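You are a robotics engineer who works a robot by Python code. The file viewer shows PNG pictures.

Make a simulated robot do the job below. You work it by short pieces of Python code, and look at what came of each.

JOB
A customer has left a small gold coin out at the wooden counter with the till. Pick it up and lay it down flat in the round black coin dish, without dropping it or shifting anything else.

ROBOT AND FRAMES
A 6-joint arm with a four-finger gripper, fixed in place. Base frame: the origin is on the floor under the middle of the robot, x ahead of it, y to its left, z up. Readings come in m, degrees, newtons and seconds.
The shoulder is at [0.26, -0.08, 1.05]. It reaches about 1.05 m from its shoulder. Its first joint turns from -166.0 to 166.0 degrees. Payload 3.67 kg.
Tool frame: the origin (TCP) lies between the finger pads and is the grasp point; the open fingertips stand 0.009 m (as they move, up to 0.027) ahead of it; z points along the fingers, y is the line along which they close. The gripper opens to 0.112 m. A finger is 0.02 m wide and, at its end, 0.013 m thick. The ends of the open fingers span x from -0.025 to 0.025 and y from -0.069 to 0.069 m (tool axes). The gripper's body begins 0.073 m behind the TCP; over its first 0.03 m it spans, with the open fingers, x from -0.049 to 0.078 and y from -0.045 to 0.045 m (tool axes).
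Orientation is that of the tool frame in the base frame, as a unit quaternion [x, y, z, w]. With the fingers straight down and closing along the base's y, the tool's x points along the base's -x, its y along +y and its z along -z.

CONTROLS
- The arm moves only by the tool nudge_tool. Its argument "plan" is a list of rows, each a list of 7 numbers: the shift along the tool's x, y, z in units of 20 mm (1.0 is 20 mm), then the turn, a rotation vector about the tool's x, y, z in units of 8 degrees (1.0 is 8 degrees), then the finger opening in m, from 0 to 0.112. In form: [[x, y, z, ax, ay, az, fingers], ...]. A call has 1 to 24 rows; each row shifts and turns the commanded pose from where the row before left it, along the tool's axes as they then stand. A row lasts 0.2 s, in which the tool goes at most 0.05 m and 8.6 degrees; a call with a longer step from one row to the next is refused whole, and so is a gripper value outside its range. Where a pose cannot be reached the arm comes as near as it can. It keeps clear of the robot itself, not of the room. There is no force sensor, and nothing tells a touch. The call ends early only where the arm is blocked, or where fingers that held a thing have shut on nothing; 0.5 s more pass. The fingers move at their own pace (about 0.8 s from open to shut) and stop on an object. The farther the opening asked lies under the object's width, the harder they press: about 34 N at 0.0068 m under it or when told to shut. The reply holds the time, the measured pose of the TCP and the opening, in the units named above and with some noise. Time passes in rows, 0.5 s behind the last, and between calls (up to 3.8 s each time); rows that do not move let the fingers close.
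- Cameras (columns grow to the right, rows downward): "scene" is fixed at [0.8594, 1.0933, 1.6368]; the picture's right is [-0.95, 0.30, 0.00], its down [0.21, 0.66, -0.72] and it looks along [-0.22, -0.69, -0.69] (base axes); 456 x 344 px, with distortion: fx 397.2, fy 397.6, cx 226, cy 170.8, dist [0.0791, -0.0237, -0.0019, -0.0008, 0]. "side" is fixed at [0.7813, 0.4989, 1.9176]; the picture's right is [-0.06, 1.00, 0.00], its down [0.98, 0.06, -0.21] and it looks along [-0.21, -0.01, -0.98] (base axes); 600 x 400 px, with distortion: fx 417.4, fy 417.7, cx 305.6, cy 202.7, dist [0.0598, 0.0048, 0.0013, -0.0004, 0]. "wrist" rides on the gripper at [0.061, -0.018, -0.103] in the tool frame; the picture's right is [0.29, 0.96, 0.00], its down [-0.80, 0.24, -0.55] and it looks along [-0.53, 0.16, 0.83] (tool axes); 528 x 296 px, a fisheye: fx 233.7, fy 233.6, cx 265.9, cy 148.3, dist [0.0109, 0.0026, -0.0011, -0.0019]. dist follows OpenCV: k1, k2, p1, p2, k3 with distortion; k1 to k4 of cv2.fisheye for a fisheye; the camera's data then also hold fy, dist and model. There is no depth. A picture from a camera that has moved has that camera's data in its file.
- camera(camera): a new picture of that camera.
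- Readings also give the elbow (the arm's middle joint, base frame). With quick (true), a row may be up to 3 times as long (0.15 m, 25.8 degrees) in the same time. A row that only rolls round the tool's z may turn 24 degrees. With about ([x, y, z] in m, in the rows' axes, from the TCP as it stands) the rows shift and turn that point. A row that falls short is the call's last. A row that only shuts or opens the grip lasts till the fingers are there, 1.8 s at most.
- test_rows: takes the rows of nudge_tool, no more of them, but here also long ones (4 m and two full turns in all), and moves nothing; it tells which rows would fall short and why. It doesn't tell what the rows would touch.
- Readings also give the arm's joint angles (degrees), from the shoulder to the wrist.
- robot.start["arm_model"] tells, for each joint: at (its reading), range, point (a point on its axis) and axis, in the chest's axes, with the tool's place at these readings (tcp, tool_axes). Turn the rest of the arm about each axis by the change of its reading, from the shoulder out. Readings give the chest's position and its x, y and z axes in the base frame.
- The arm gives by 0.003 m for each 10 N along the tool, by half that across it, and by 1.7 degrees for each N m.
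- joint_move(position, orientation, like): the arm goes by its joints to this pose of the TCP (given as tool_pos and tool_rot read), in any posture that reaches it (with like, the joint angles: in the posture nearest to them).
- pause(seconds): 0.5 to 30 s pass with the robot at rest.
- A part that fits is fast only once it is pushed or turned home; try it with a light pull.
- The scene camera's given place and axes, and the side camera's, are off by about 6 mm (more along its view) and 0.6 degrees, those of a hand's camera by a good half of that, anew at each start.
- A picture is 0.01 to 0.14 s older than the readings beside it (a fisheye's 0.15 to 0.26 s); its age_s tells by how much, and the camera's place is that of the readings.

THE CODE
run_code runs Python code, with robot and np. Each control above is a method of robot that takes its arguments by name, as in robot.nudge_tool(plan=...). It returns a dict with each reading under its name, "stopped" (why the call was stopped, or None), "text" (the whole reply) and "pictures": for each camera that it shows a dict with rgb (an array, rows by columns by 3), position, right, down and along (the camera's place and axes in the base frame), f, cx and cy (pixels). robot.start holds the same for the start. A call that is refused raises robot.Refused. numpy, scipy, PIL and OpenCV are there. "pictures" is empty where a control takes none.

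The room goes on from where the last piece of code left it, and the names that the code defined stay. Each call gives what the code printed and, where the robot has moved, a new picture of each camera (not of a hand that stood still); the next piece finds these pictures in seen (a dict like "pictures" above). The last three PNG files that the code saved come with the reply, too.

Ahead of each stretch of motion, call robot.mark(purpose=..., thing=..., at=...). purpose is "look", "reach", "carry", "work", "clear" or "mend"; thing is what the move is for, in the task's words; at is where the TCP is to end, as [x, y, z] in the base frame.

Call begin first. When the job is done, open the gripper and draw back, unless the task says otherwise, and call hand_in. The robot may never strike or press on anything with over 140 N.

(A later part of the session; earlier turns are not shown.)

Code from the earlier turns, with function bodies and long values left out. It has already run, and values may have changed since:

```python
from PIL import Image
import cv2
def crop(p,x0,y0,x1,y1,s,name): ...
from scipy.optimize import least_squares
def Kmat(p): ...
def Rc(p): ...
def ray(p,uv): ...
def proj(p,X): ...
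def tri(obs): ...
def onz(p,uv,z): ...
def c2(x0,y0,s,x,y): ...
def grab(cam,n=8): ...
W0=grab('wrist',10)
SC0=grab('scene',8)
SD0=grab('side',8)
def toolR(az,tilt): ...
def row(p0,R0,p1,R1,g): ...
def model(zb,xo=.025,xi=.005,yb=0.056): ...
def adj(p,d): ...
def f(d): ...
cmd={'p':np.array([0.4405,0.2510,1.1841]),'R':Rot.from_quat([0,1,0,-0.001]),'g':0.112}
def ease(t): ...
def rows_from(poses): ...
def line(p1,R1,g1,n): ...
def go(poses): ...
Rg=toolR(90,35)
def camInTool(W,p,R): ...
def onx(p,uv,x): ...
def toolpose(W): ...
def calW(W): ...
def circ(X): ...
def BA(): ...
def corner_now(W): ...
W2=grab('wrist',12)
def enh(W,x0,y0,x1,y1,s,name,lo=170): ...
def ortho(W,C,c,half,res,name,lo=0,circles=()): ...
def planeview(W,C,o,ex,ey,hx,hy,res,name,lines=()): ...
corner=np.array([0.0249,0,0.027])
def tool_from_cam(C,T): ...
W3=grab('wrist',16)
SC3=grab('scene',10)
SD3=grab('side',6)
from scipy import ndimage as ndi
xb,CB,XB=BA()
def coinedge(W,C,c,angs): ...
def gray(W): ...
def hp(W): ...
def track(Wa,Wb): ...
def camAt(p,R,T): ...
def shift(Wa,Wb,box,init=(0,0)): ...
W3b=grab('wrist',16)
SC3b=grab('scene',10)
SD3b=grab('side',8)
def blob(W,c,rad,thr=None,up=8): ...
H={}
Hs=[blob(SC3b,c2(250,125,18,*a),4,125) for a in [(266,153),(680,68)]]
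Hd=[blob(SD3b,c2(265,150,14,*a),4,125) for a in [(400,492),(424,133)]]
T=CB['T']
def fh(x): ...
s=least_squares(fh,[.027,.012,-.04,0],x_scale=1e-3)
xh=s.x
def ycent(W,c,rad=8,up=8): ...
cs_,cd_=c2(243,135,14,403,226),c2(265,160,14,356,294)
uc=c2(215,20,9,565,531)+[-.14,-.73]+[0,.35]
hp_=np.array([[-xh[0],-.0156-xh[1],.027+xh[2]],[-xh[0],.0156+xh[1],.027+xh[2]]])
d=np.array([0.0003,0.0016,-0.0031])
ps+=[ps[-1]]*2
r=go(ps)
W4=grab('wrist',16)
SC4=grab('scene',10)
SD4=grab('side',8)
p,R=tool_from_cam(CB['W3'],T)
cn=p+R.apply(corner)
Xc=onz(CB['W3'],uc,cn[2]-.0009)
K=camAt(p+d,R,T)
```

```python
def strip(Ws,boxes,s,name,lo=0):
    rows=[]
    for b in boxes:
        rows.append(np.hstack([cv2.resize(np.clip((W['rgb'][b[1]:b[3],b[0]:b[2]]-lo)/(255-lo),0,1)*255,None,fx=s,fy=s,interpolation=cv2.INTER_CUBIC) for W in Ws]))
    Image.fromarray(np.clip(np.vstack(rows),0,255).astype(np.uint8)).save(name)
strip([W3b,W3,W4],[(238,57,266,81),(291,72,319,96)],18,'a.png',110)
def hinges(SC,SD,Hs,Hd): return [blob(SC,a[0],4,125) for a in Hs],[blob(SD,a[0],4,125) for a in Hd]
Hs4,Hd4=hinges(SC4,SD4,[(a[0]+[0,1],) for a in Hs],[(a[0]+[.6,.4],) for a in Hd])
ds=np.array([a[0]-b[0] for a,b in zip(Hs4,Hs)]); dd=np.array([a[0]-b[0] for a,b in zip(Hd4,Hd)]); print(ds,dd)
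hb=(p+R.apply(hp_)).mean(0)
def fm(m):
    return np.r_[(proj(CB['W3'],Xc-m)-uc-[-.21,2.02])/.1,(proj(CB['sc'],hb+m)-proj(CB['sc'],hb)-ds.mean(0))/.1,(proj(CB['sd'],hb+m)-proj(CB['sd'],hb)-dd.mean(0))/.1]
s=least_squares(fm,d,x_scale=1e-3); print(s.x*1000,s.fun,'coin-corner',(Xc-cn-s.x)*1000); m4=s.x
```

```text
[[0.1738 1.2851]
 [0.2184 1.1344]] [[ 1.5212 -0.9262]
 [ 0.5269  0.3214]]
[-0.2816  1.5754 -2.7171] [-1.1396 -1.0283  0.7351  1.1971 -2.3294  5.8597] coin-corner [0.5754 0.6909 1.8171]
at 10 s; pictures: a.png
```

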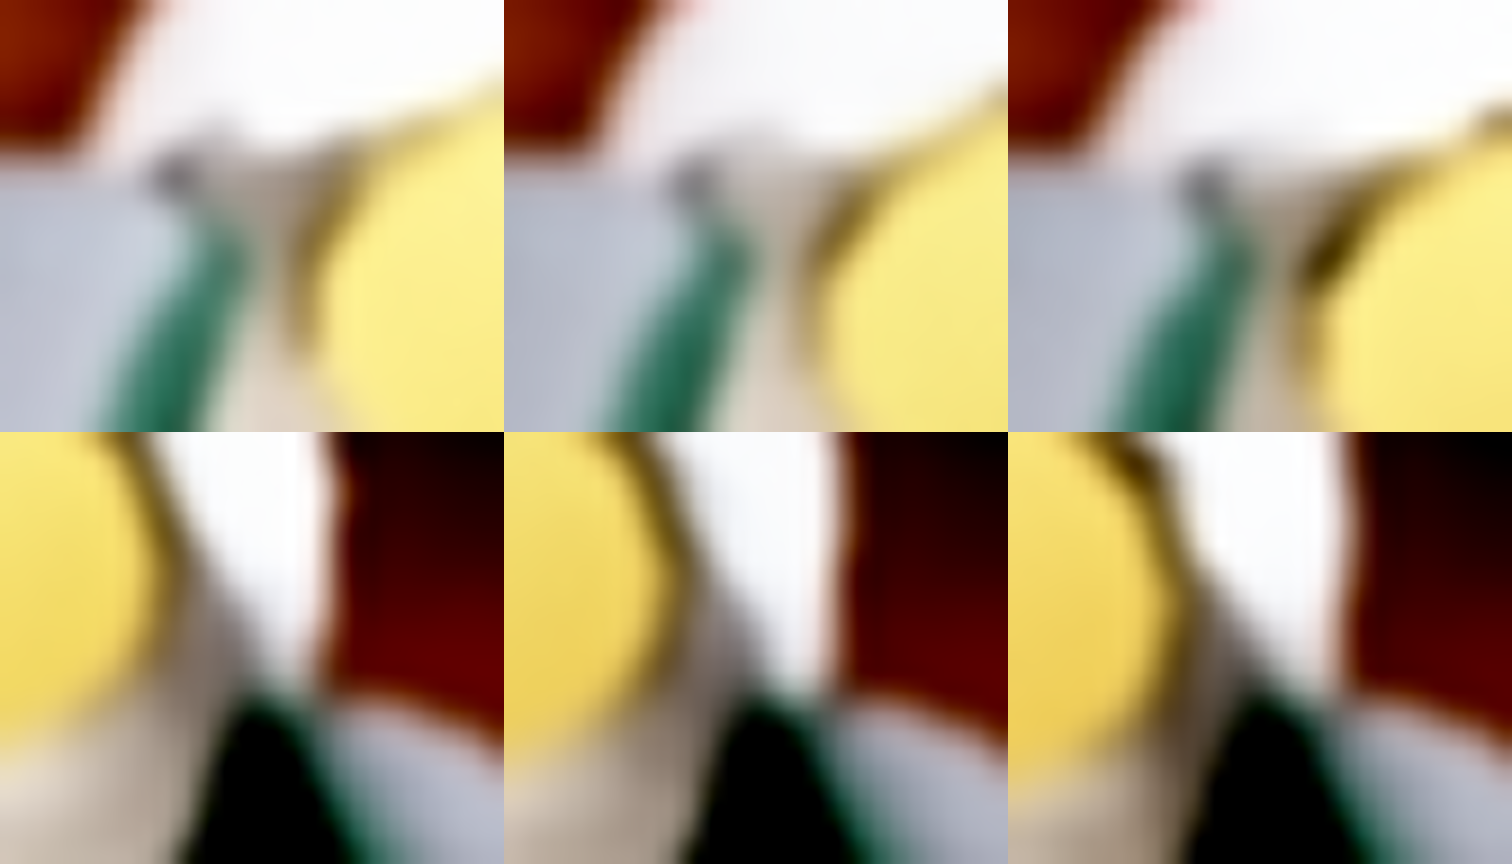

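```python
d=np.array([0.0003,0.0001,-0.0008])
ps=line(cmd['p']+d,Rg,0.031,1); ps+=[ps[-1]]*2
r=go(ps)
W5=grab('wrist',16); SC5=grab('scene',10); SD5=grab('side',8)
print('read move',(corner_now(W5)-corner_now(W4))*1000)
print('expected coin shift',proj(CB['W3'],Xc-d)-uc)
print('coin',shift(W4,W5,(266,70,289,90),(0,.5)),'bg',shift(W4,W5,(222,208,262,232)),'jarbase',shift(W4,W5,(262,6,310,32),(0,.3)))
print('scene fingers',shift(SC4,SC5,(256,112,292,142)),'exp',proj(CB['sc'],p+d)-proj(CB['sc'],p),'jar',shift(SC3b,SC5,(262,160,284,176)))
print('side',shift(SD4,SD5,(272,152,308,170)),'exp',proj(CB['sd'],p+d)-proj(CB['sd'],p))
print('fingers',shift(W3b,W5,(215,60,236,85)),shift(W3b,W5,(315,84,340,110)))
strip([W3b,W4,W5],[(238,57,266,81),(291,72,319,96)],18,'a.png',110); crop(W5,215,20,345,130,9,'c.png')
```

```text
clock: 10.6
tool_pos: [0.5297, 0.4448, 1.0342]
tool_rot: [0.674, -0.674, -0.214, -0.213]
finger_gap: 0.0307
joint angles: [-62.2, 16.7, 0.0, 108.3, 35.3, 27.7, -55.4]
elbow: [0.3344, 0.0624, 1.4439]
joints allow a turn about the tool's z of: [230.0, -110.0]
chest position: [0.2614, 0.0007, 1.0484]
chest axes: [[1.0, 0.0, -0.0013], [0.0, 1.0, -0.0007], [0.0013, 0.0007, 1.0]]
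stopped None cmd [0.5317 0.4437 1.0316] meas-cmd mm [-1.9732  1.1013  2.6064] deg [0.1528 0.0773 0.0244]
read move [ 0.0096 -0.0009 -0.0031]
expected coin shift [0.3875 1.1335]
coin (array([-0.0153,  0.0432]), 1.2) bg (array([-0.0035,  0.0102]), 2.4) jarbase (array([-0.0419,  0.0072]), 0.4)
scene fingers (array([0.0088, 0.0157]), 1.4) exp [-0.1322  0.3139] jar (array([0.0262, 0.0109]), 1.0)
side (array([-0.0008,  0.0109]), 0.6) exp [0.0517 0.2346]
fingers (array([-0.055 ,  0.1722]), 2.2) (array([0.0619, 0.0969]), 2.3)
at 11 s; pictures: scene, wrist, side, a.png, c.png
```

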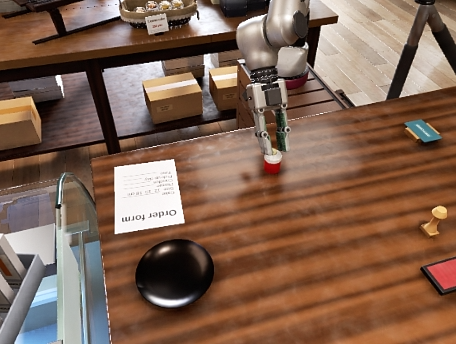

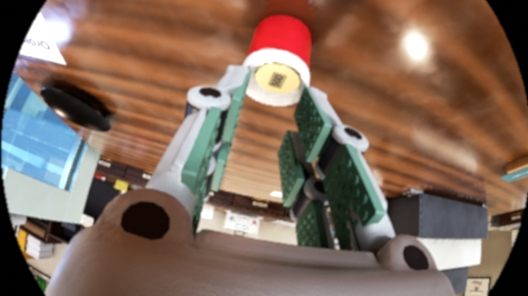

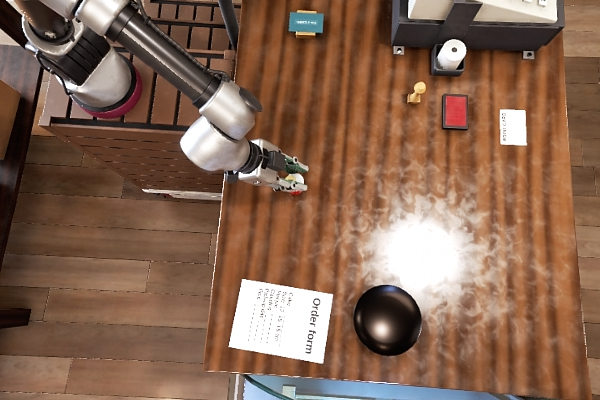

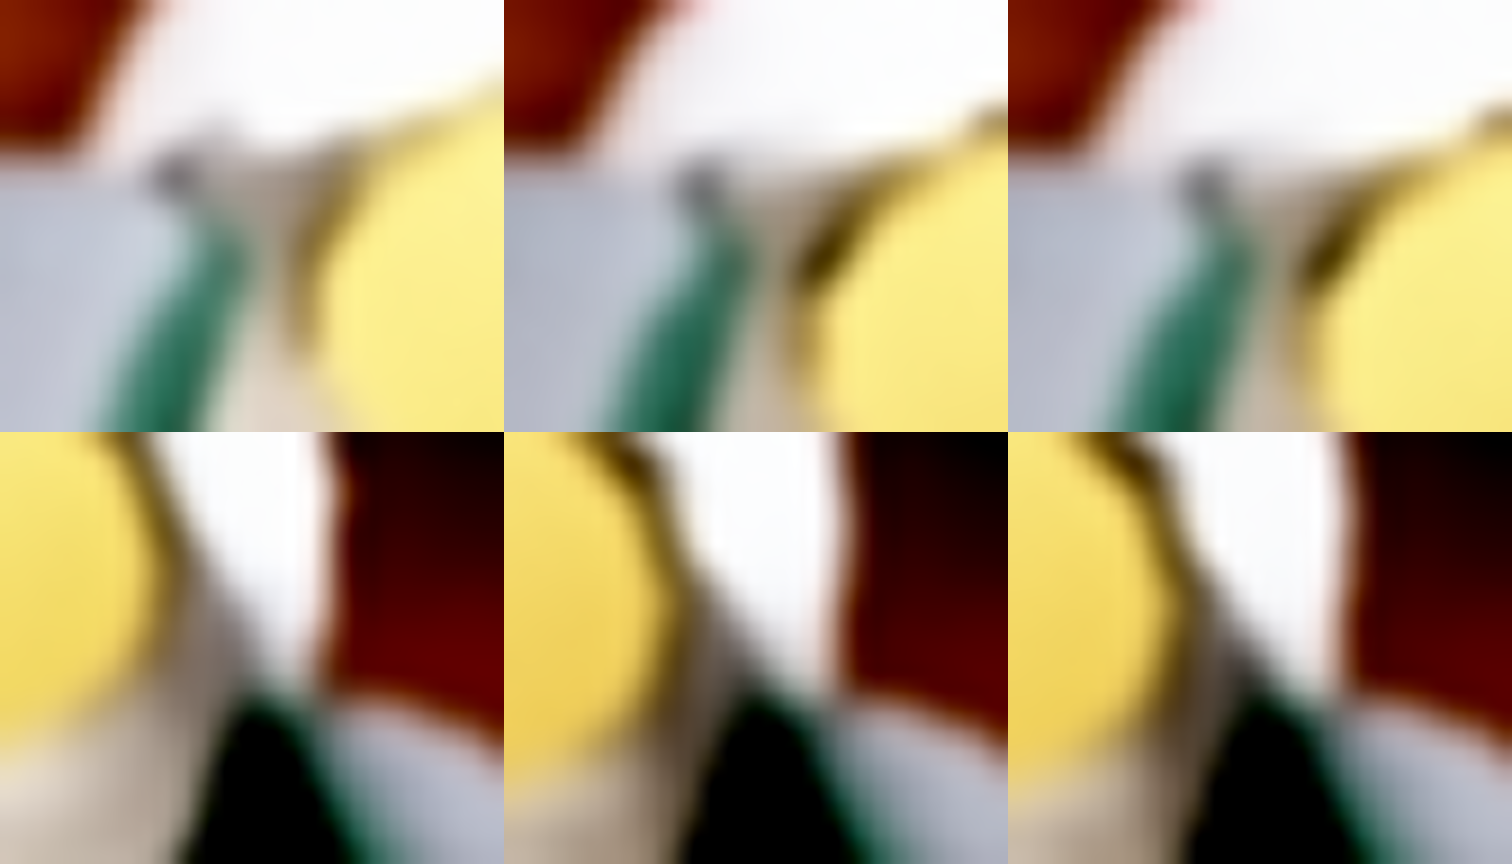

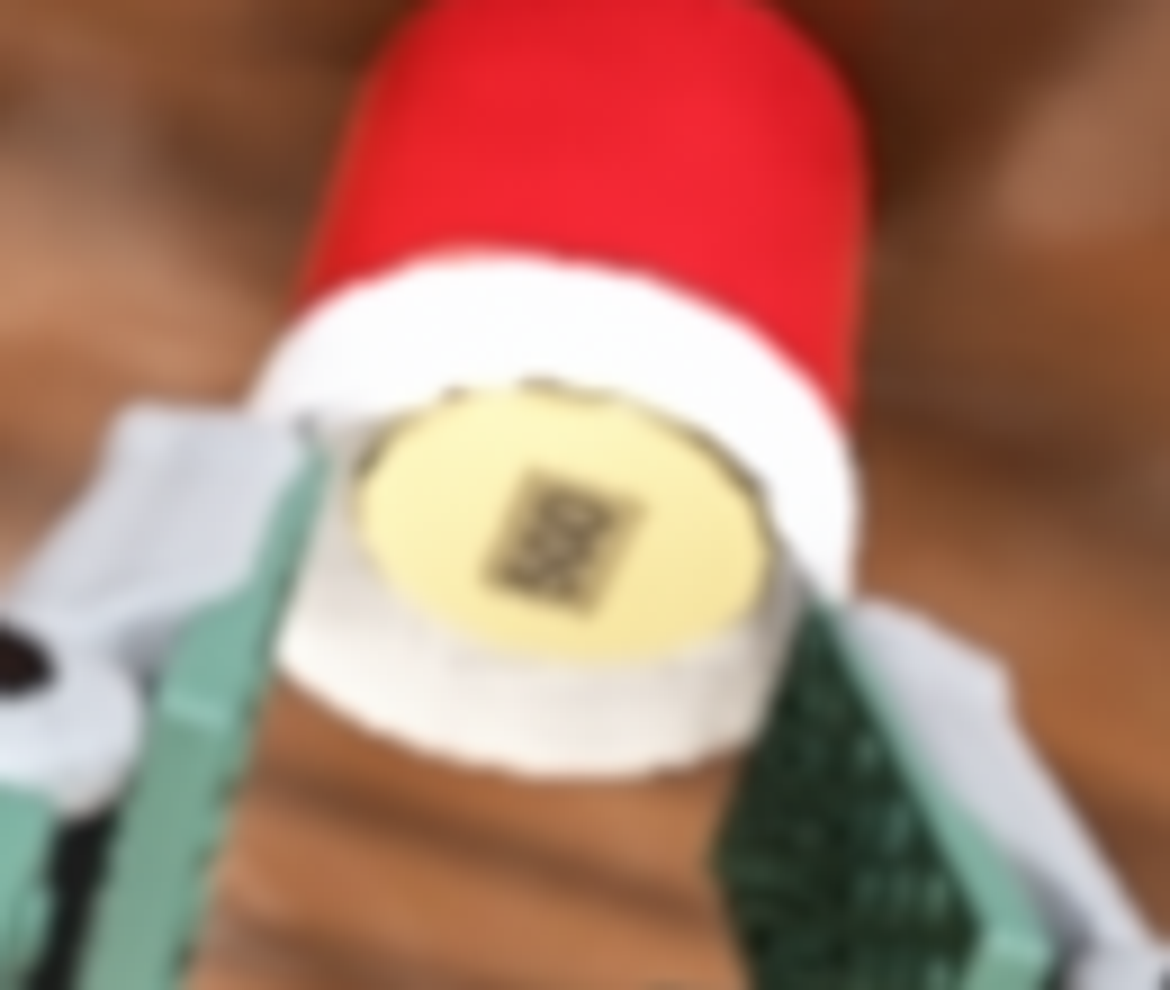

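```python
robot.mark(purpose='reach',thing='gold coin',at=[float(v) for v in cmd['p']])
ps=[(cmd['p'],Rg,0.023)]*3
r=go(ps)
W6=grab('wrist',16); SC6=grab('scene',10); SD6=grab('side',8)
print('read move',(corner_now(W6)-corner_now(W5))*1000)
print('coin',shift(W5,W6,(268,72,287,88)),'bg',shift(W5,W6,(228,208,262,232)),'jarbase',shift(W5,W6,(262,6,310,32)),'lid',shift(W5,W6,(258,40,305,58)))
print('jar',shift(SC3b,SC6,(262,160,284,176)))
strip([W5,W6],[(238,57,270,81),(287,72,319,96)],18,'a.png',110); crop(W6,215,20,345,130,9,'b.png'); crop(SC6,250,125,300,180,18,'c.png')
```

```text
clock: 11.8
tool_pos: [0.5297, 0.4453, 1.0343]
tool_rot: [0.675, -0.674, -0.213, -0.211]
finger_gap: 0.0261
joint angles: [-62.2, 16.8, 0.0, 108.1, 34.9, 27.9, -55.0]
elbow: [0.3363, 0.0619, 1.4436]
joints allow a turn about the tool's z of: [230.0, -110.0]
chest position: [0.2614, 0.0007, 1.0484]
chest axes: [[1.0, 0.0, -0.0012], [0.0, 1.0, -0.0006], [0.0012, 0.0006, 1.0]]
stopped None cmd [0.5317 0.4437 1.0316] meas-cmd mm [-1.9732  1.6013  2.7064] deg [-0.1034  0.1302  0.126 ]
read move [-1.4999  1.3226  0.1493]
coin (array([0.6239, 0.2223]), 2.5) bg (array([-0.3126,  0.2513]), 5.3) jarbase (array([1.3474, 0.6378]), 2.2) lid (array([1.6834, 0.5946]), 3.1)
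jar (array([0.4153, 0.0223]), 3.8)
at 12 s; pictures: scene, wrist, side, a.png, b.png, c.png
```

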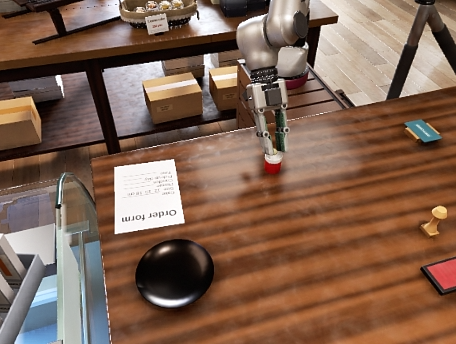

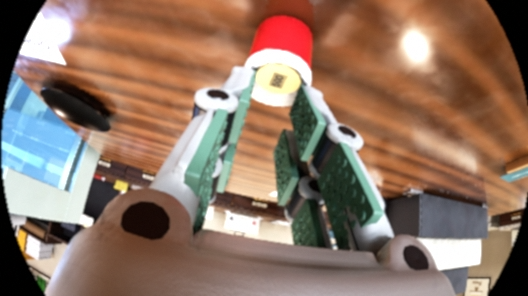

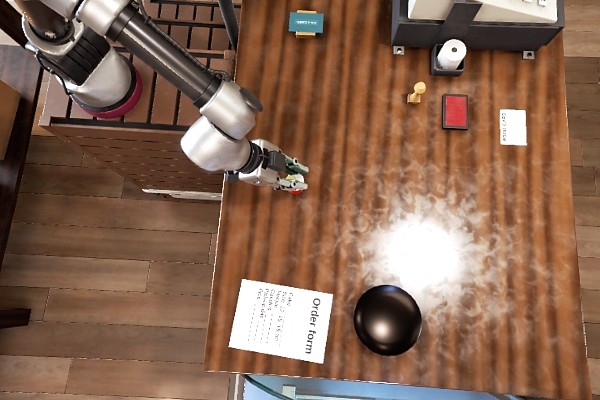

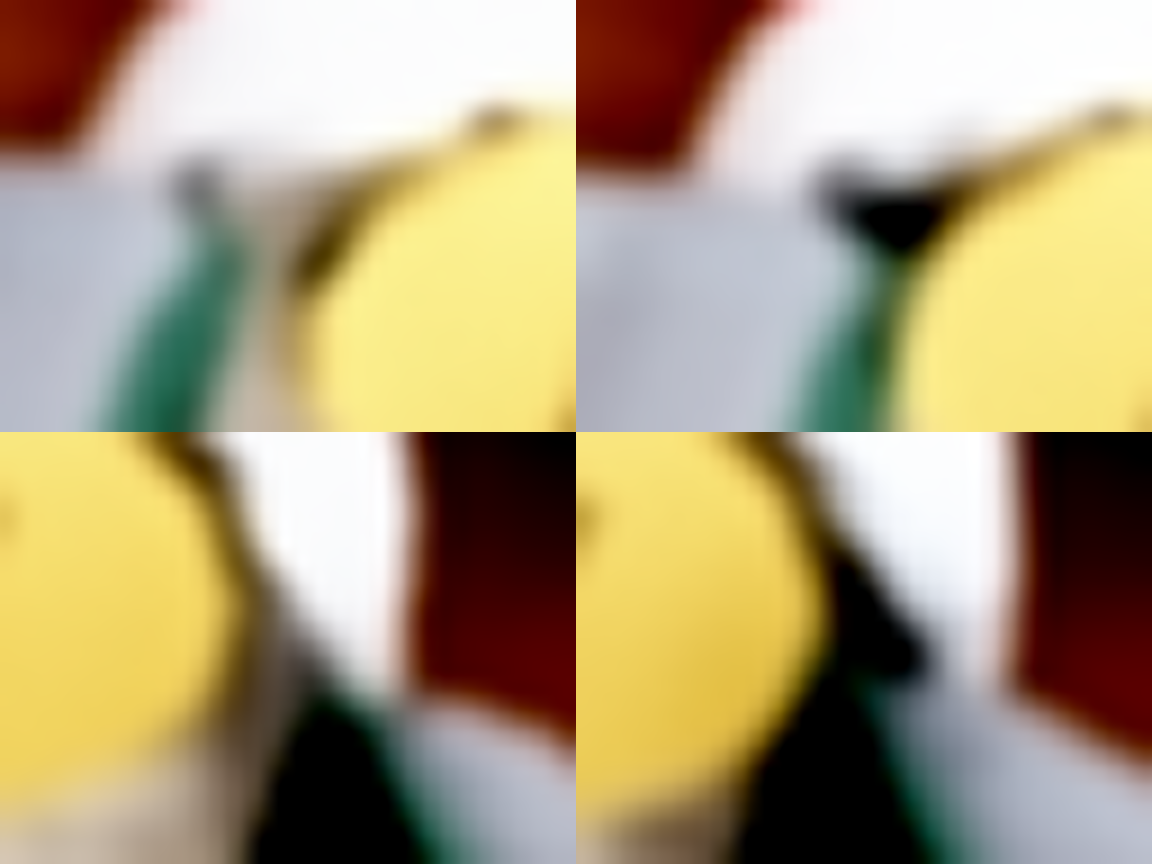

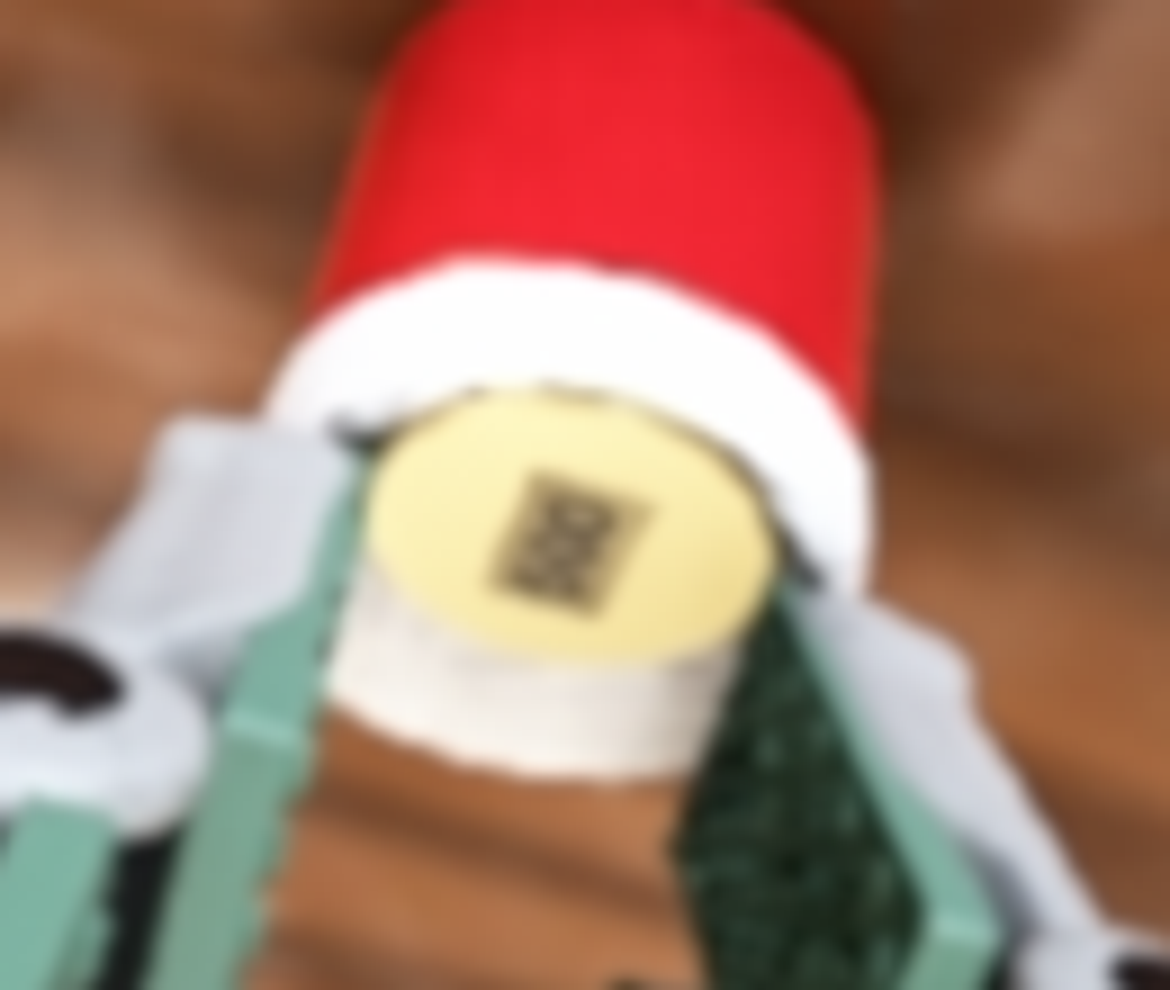

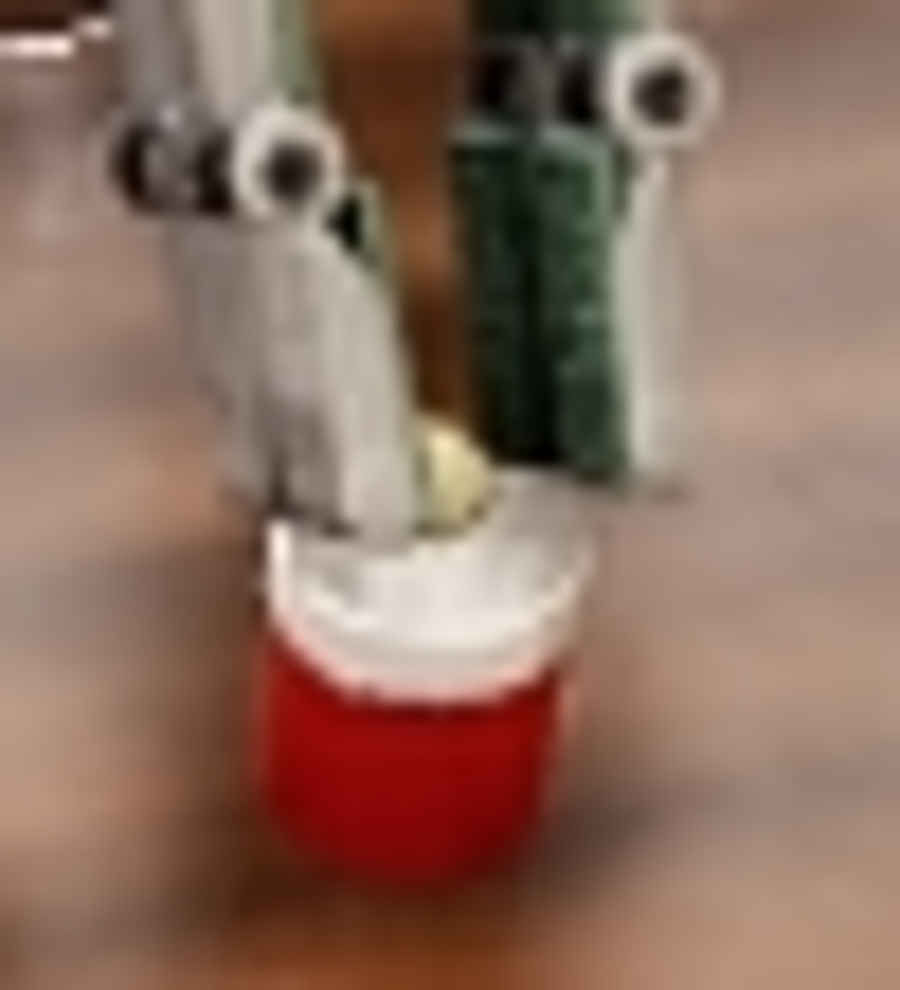

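```python
Rp=toolR(53.3,38)
dishc=np.array([xb[22],xb[23],0.953]); rh=np.r_[dishc[:2]-[0.26,-0.08],0]; print(np.linalg.norm(rh)); rh/=np.linalg.norm(rh)
robot.mark(purpose='carry',thing='gold coin',at=[float(v) for v in dishc-0.015*rh-Rp.apply(corner)])
ps=line(cmd['p']+[0,0,0.0065],Rg,0.023,4); ps+=[ps[-1]]
r=go(ps)
W7=grab('wrist',16); SC7=grab('scene',10); SD7=grab('side',8)
print('read move',(corner_now(W7)-corner_now(W6))*1000)
print('coin',shift(W6,W7,(268,72,287,88)),'jarbase',shift(W6,W7,(262,6,310,32),(0,-3)))
print('jar',shift(SC3b,SC7,(262,160,284,176)))
strip([W6,W7],[(235,35,320,115)],9,'a.png',60); crop(SC7,250,125,300,180,18,'c.png')
```

```text
0.9384240692162437
clock: 12.9
tool_pos: [0.5316, 0.4446, 1.0404]
tool_rot: [-0.674, 0.675, 0.213, 0.211]
finger_gap: 0.0261
joint angles: [-62.2, 16.3, 0.0, 107.9, 34.2, 28.4, -54.2]
elbow: [0.3332, 0.0579, 1.4475]
joints allow a turn about the tool's z of: [220.0, -120.0]
chest position: [0.2614, 0.0008, 1.0484]
chest axes: [[1.0, 0.0, -0.0013], [0.0, 1.0, -0.0007], [0.0013, 0.0007, 1.0]]
stopped None cmd [0.5317 0.4437 1.0381] meas-cmd mm [-0.0732  0.9013  2.3064] deg [-0.1034  0.1789 -0.0285]
read move [ 0.385  -1.2094  5.9912]
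coin (array([ 0.0086, -0.0844]), 1.4) jarbase (array([ 1.604 , -3.4375]), 3.1)
jar (array([0.4457, 0.0503]), 3.6)
at 13 s; pictures: scene, wrist, side, a.png, c.png
```

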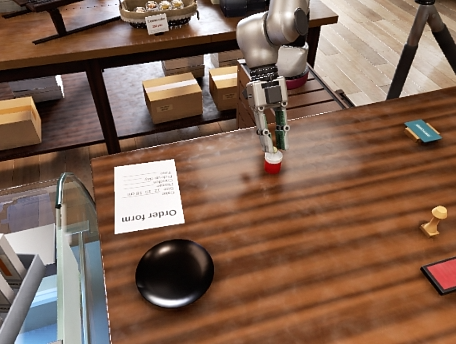

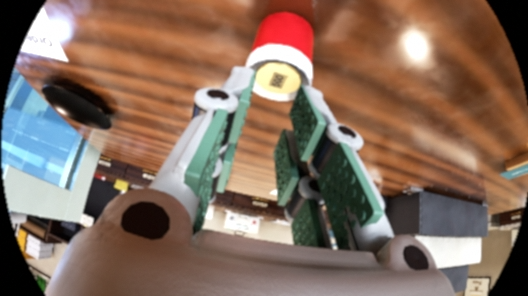

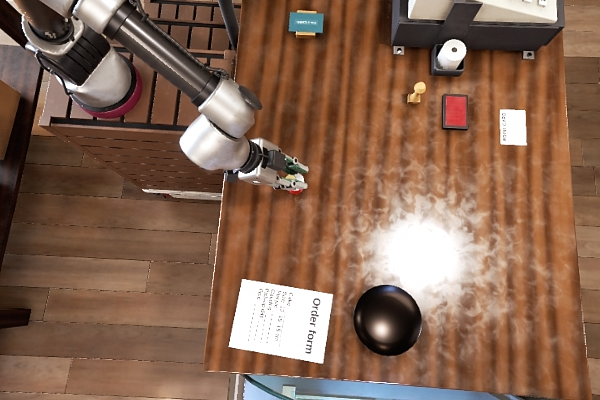

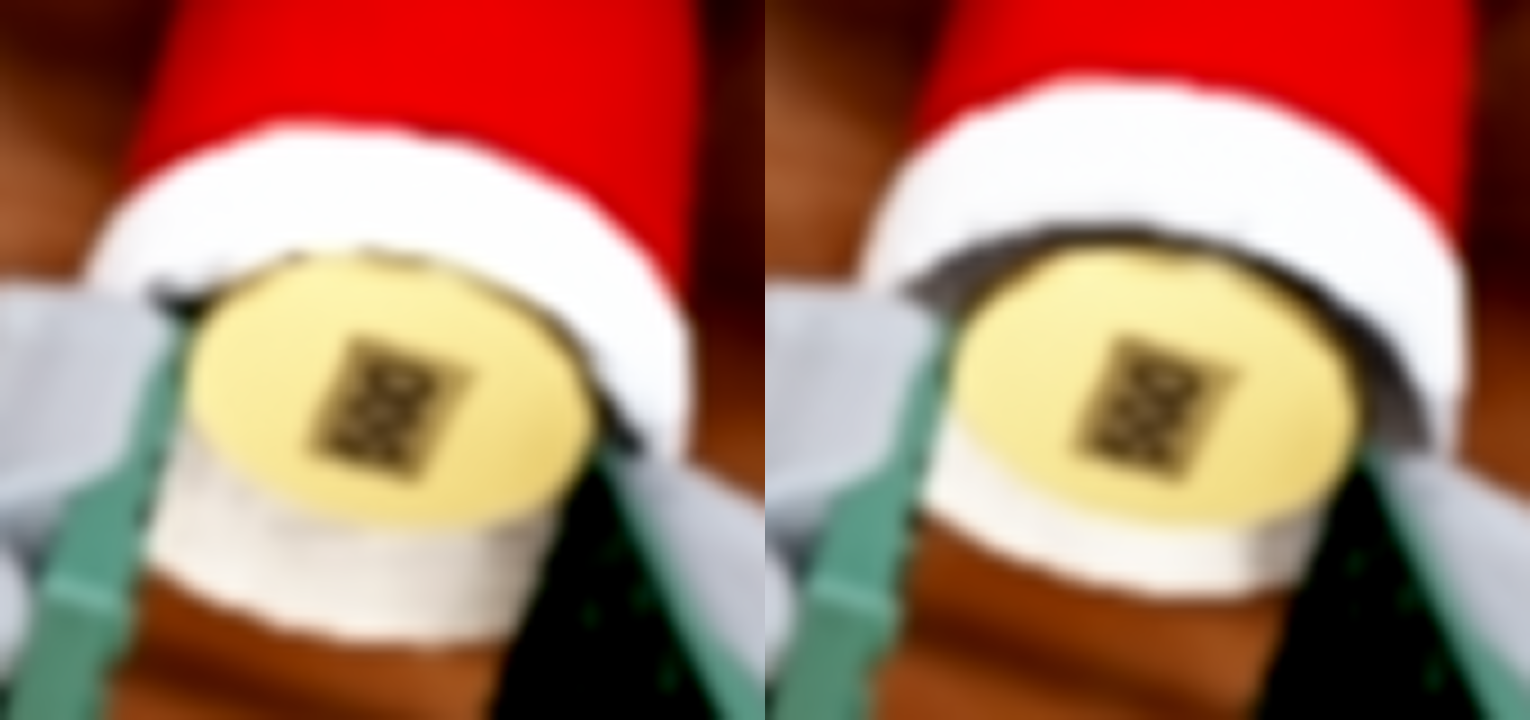

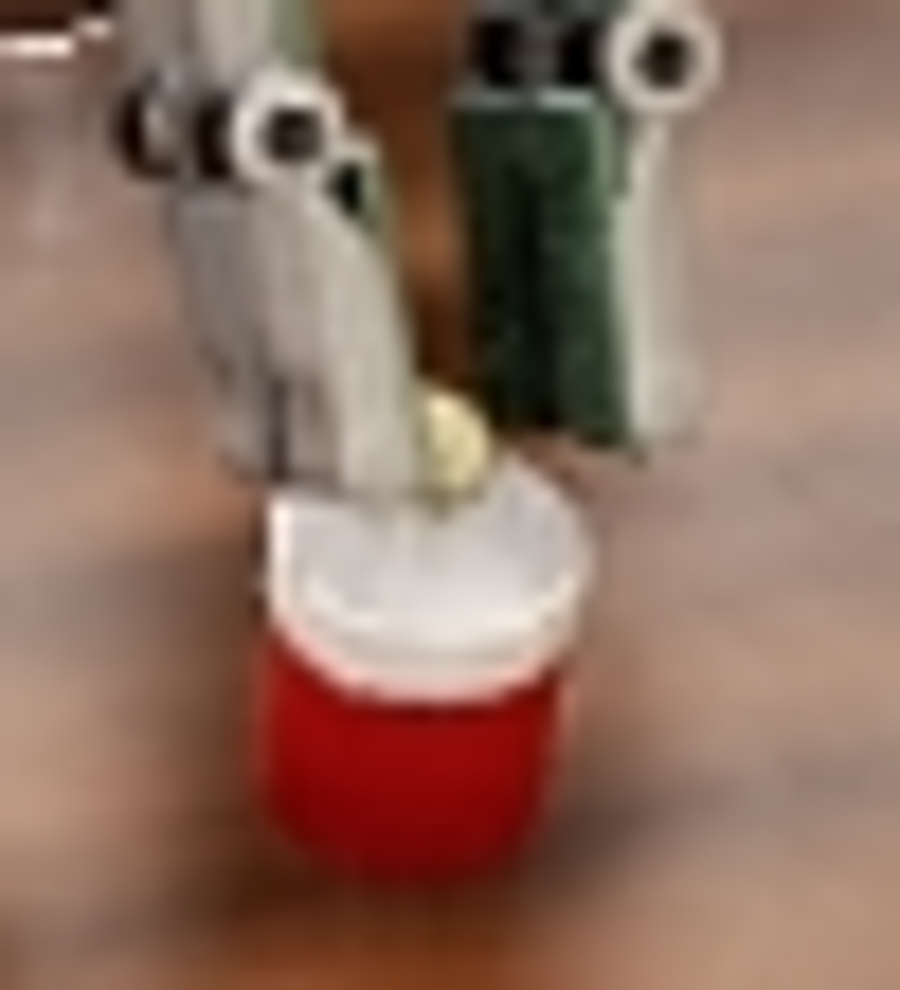

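```python
c0=cmd['p']+cmd['R'].apply(corner)
tgt=dishc-0.014*rh; c3=tgt+[0,0,0.013]
B=[c0,c0+[0,0,0.045],c3+[0,0,0.055]-0.02*rh,c3]
n=21; ps=[]
for i in range(1,n+1):
    t=i/n; u=0.5*t+0.5*ease(t)
    c=(1-u)**3*B[0]+3*u*(1-u)**2*B[1]+3*u*u*(1-u)*B[2]+u**3*B[3]; e=ease(u)
    Q=toolR(90+(53.3-90)*e,35+3*e); ps.append((c-Q.apply(corner),Q,0.023))
ps+=[ps[-1]]*2
print(np.array([a+Q.apply(corner) for a,Q,g in ps]))
rw=np.array(rows_from(ps)); print(np.linalg.norm(rw[:,:3],axis=1)*20)
t=robot.test_rows(plan=rows_from(ps+[(ps[-1][0]+[0,0,-.02]+0.006*rh,Rp,.023)]))['text'];print(t)
if 'every row' in t:
    robot.mark(purpose='carry',thing='gold coin',at=[float(v) for v in tgt-Rp.apply(corner)])
    r=go(ps)
    W8=grab('wrist',16); SC8=grab('scene',10); SD8=grab('side',8)
    print(corner_now(W8),'coin',shift(W7,W8,(268,72,287,88)))
    crop(W8,0,0,528,296,3,'a.png'); crop(SC8,120,200,240,320,8,'b.png'); crop(SD8,320,260,440,370,8,'c.png')
```

```text
[[0.5323 0.4392 1.0052]
 [0.5345 0.4409 1.0091]
 [0.5391 0.4445 1.013 ]
 [0.5466 0.4502 1.0168]
 [0.5574 0.4585 1.02  ]
 [0.5716 0.4693 1.0225]
 [0.589  0.4827 1.0242]
 [0.6093 0.4982 1.0247]
 [0.6318 0.5156 1.0242]
 [0.6558 0.5341 1.0226]
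 [0.6804 0.5531 1.0198]
 [0.7046 0.572  1.0161]
 [0.7277 0.59   1.0115]
 [0.7486 0.6065 1.0061]
 [0.767  0.6211 1.0002]
 [0.7822 0.6333 0.994 ]
 [0.7941 0.6431 0.9876]
 [0.8028 0.6505 0.9815]
 [0.8086 0.6555 0.9756]
 [0.8119 0.6587 0.9704]
 [0.8135 0.6604 0.966 ]
 [0.8135 0.6604 0.966 ]
 [0.8135 0.6604 0.966 ]]
[ 3.5812  4.8108  7.0356 10.2063 14.0088 18.0792 22.0582 25.6127 28.4562
 30.3674 31.2043 30.9131 29.5309 27.1818 24.0668 20.4483 16.6287 12.9238
  9.6268  6.9553  4.9674  0.      0.    ]
every row is in reach
clock: 17.8
tool_pos: [0.8122, 0.6652, 1.0036]
tool_rot: [-0.426, 0.844, 0.146, 0.292]
finger_gap: 0.0261
joint angles: [-58.5, 63.4, 0.0, 35.4, -4.7, 43.2, 7.2]
elbow: [0.4687, 0.2571, 1.203]
joints allow a turn about the tool's z of: [160.0, -180.0]
chest position: [0.2623, 0.0015, 1.0486]
chest axes: [[1.0, 0.0, -0.0016], [0.0, 1.0, -0.0016], [0.0016, 0.0016, 1.0]]
stopped None cmd [0.8153 0.6628 1.0026] meas-cmd mm [-3.0576  2.3663  0.9937] deg [ 0.0012 -0.1675  0.2177]
[0.8112 0.6619 0.964 ] coin (array([0.3575, 0.2353]), 17.3)
at 18 s; pictures: scene, wrist, side, a.png, b.png, c.png
```

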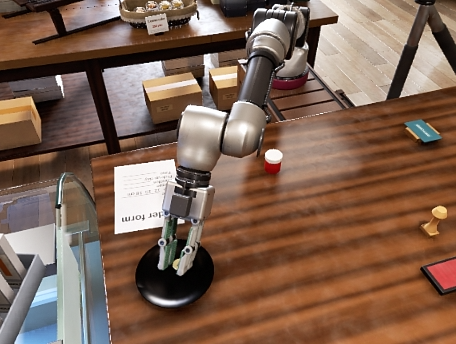

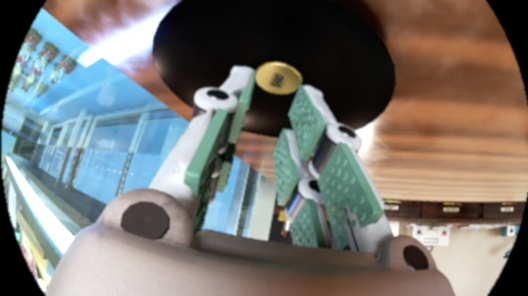

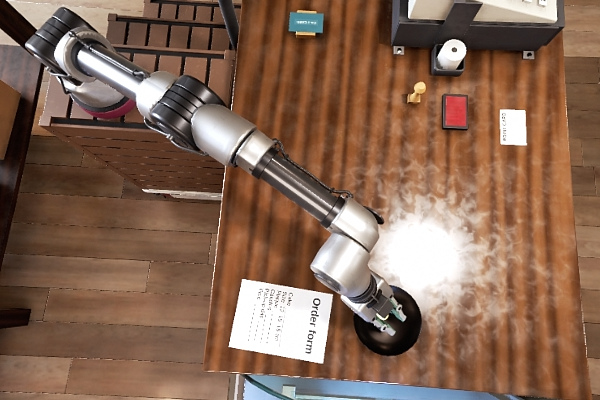

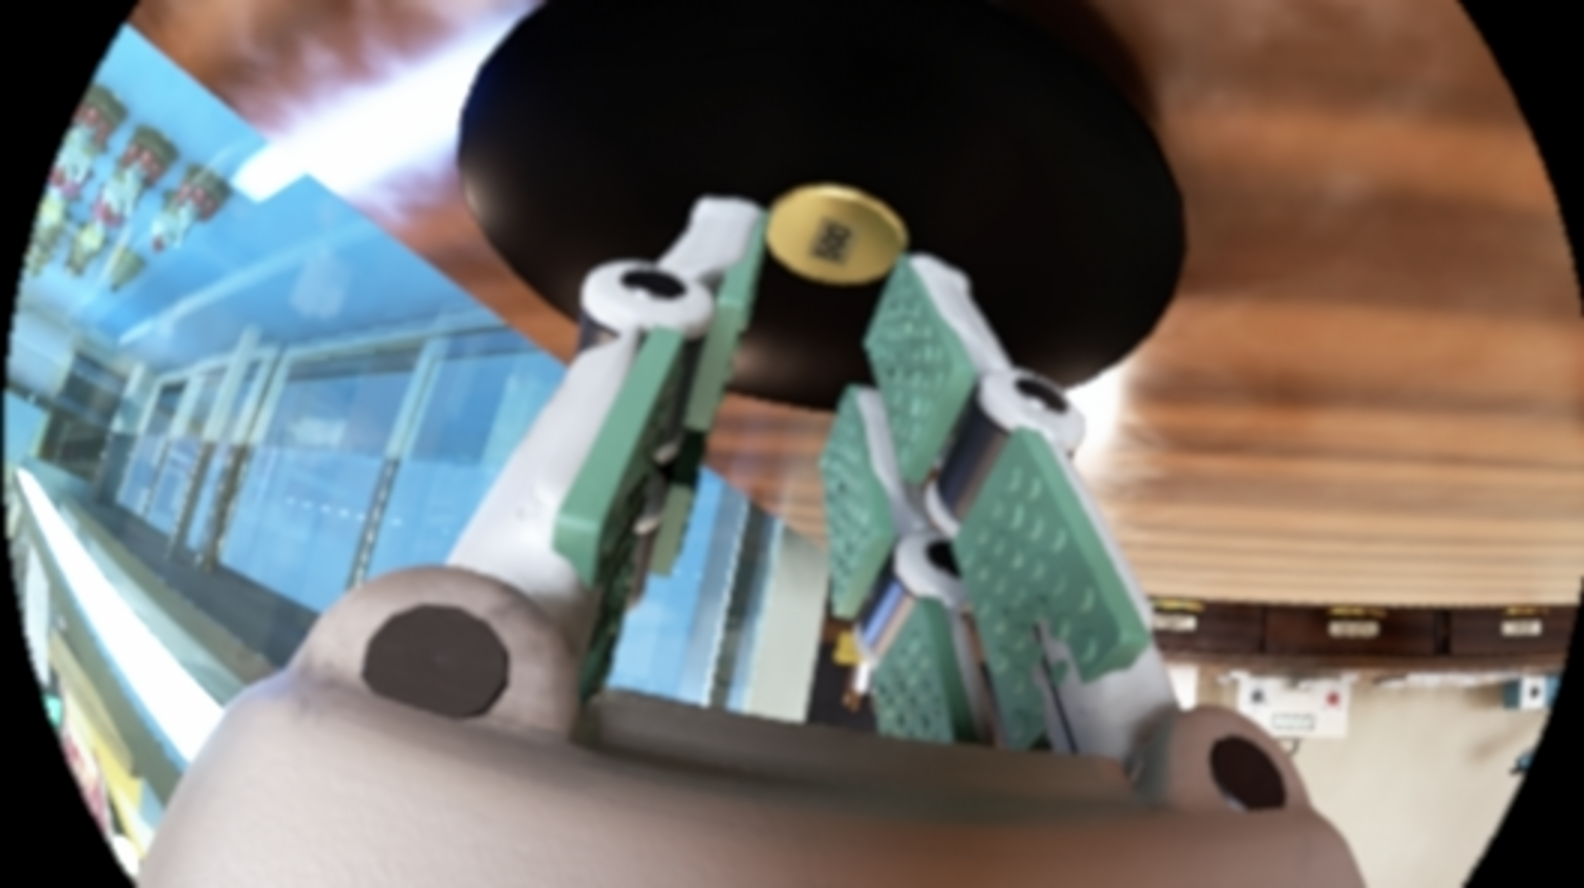

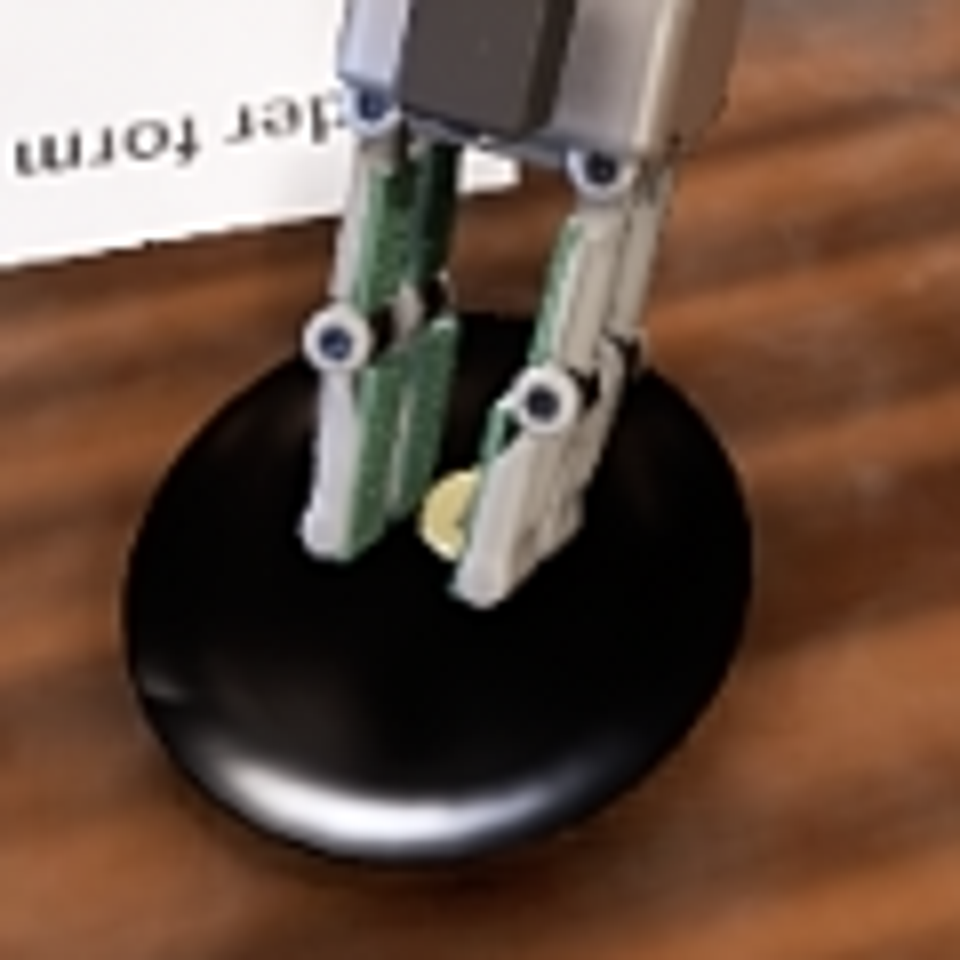

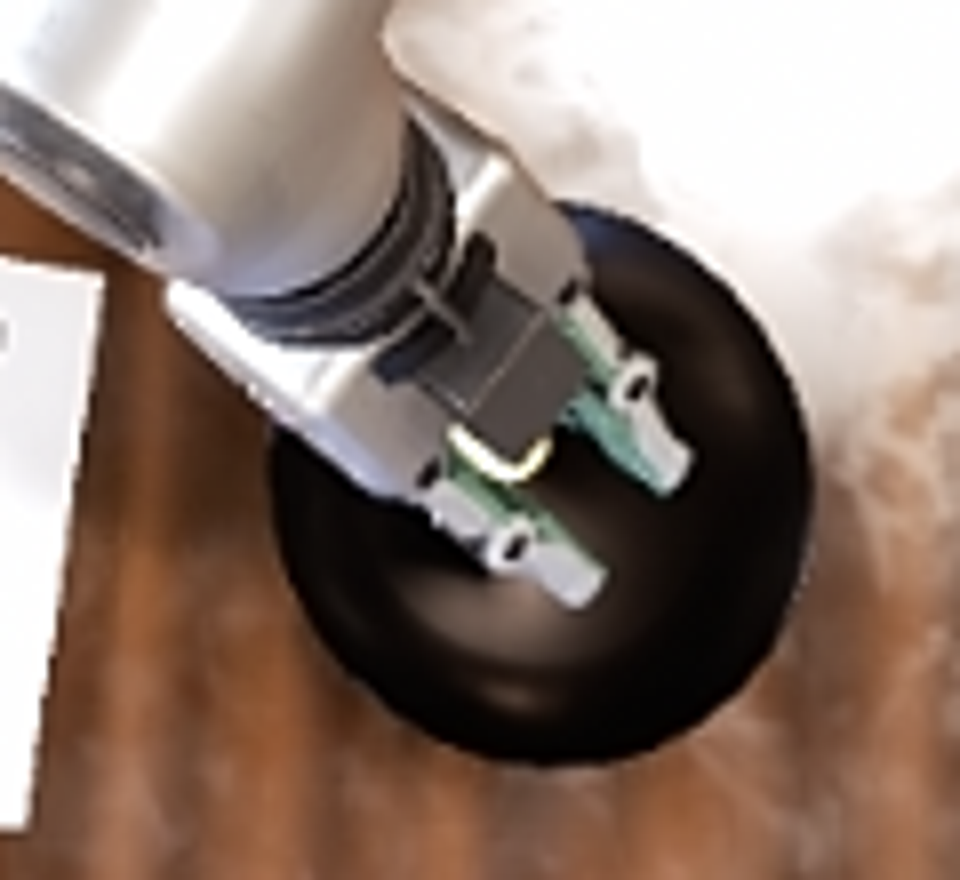

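```python
p8,R8=toolpose(W8); K8=camAt(p8,R8,T); c8=p8+R8.apply(corner)
rp=[c2(0,0,3,*a) for a in [(545,2),(490,65),(458,150),(470,220),(510,285),(570,335),(740,394),(825,409),(1090,380),(1150,330),(1187,240),(1170,165)]]
for z in [.956,.959,.962,.965]:
    Y=onz(K8,rp,z); c,rad=circ(Y); print(z,c,rad,(np.linalg.norm(Y[:,:2]-c,axis=1)-rad).std(),c8)
hp8=np.array([[-xh[0],-.0131-xh[1],.027+xh[2]],[-xh[0],.0131+xh[1],.027+xh[2]]])
for a,b,h in zip([(336,342),(541,402)],[(515,545),(638,386)],hp8):
    X,e=tri([(CB['sc'],c2(120,200,8,*a)),(CB['sd'],c2(320,260,8,*b))]); print('corner by fixed cams',X-R8.apply(h-corner),e)
q=dict(W8); q['rgb']=np.clip(W8['rgb']/50,0,1)**.7*255; crop(q,140,0,410,150,5,'a.png'); crop(W8,235,45,320,110,12,'b.png')
```

```text
0.956 [0.8301 0.6831] 0.08102128918947313 0.0027956847628498134 [0.8112 0.6619 0.964 ]
0.959 [0.8278 0.6792] 0.07820896438419482 0.0026986439272256844 [0.8112 0.6619 0.964 ]
0.962 [0.8255 0.6752] 0.07539663957891664 0.0026016030916015914 [0.8112 0.6619 0.964 ]
0.965 [0.8233 0.6712] 0.07258431477364435 0.0025045622559774702 [0.8112 0.6619 0.964 ]
corner by fixed cams [0.8092 0.6595 0.9645] [array([ 0.15, -0.03]), array([0.01, 0.13])]
corner by fixed cams [0.8103 0.659  0.9654] [array([ 0.25, -0.05]), array([-0.01,  0.22])]
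at 18 s; pictures: a.png, b.png
```

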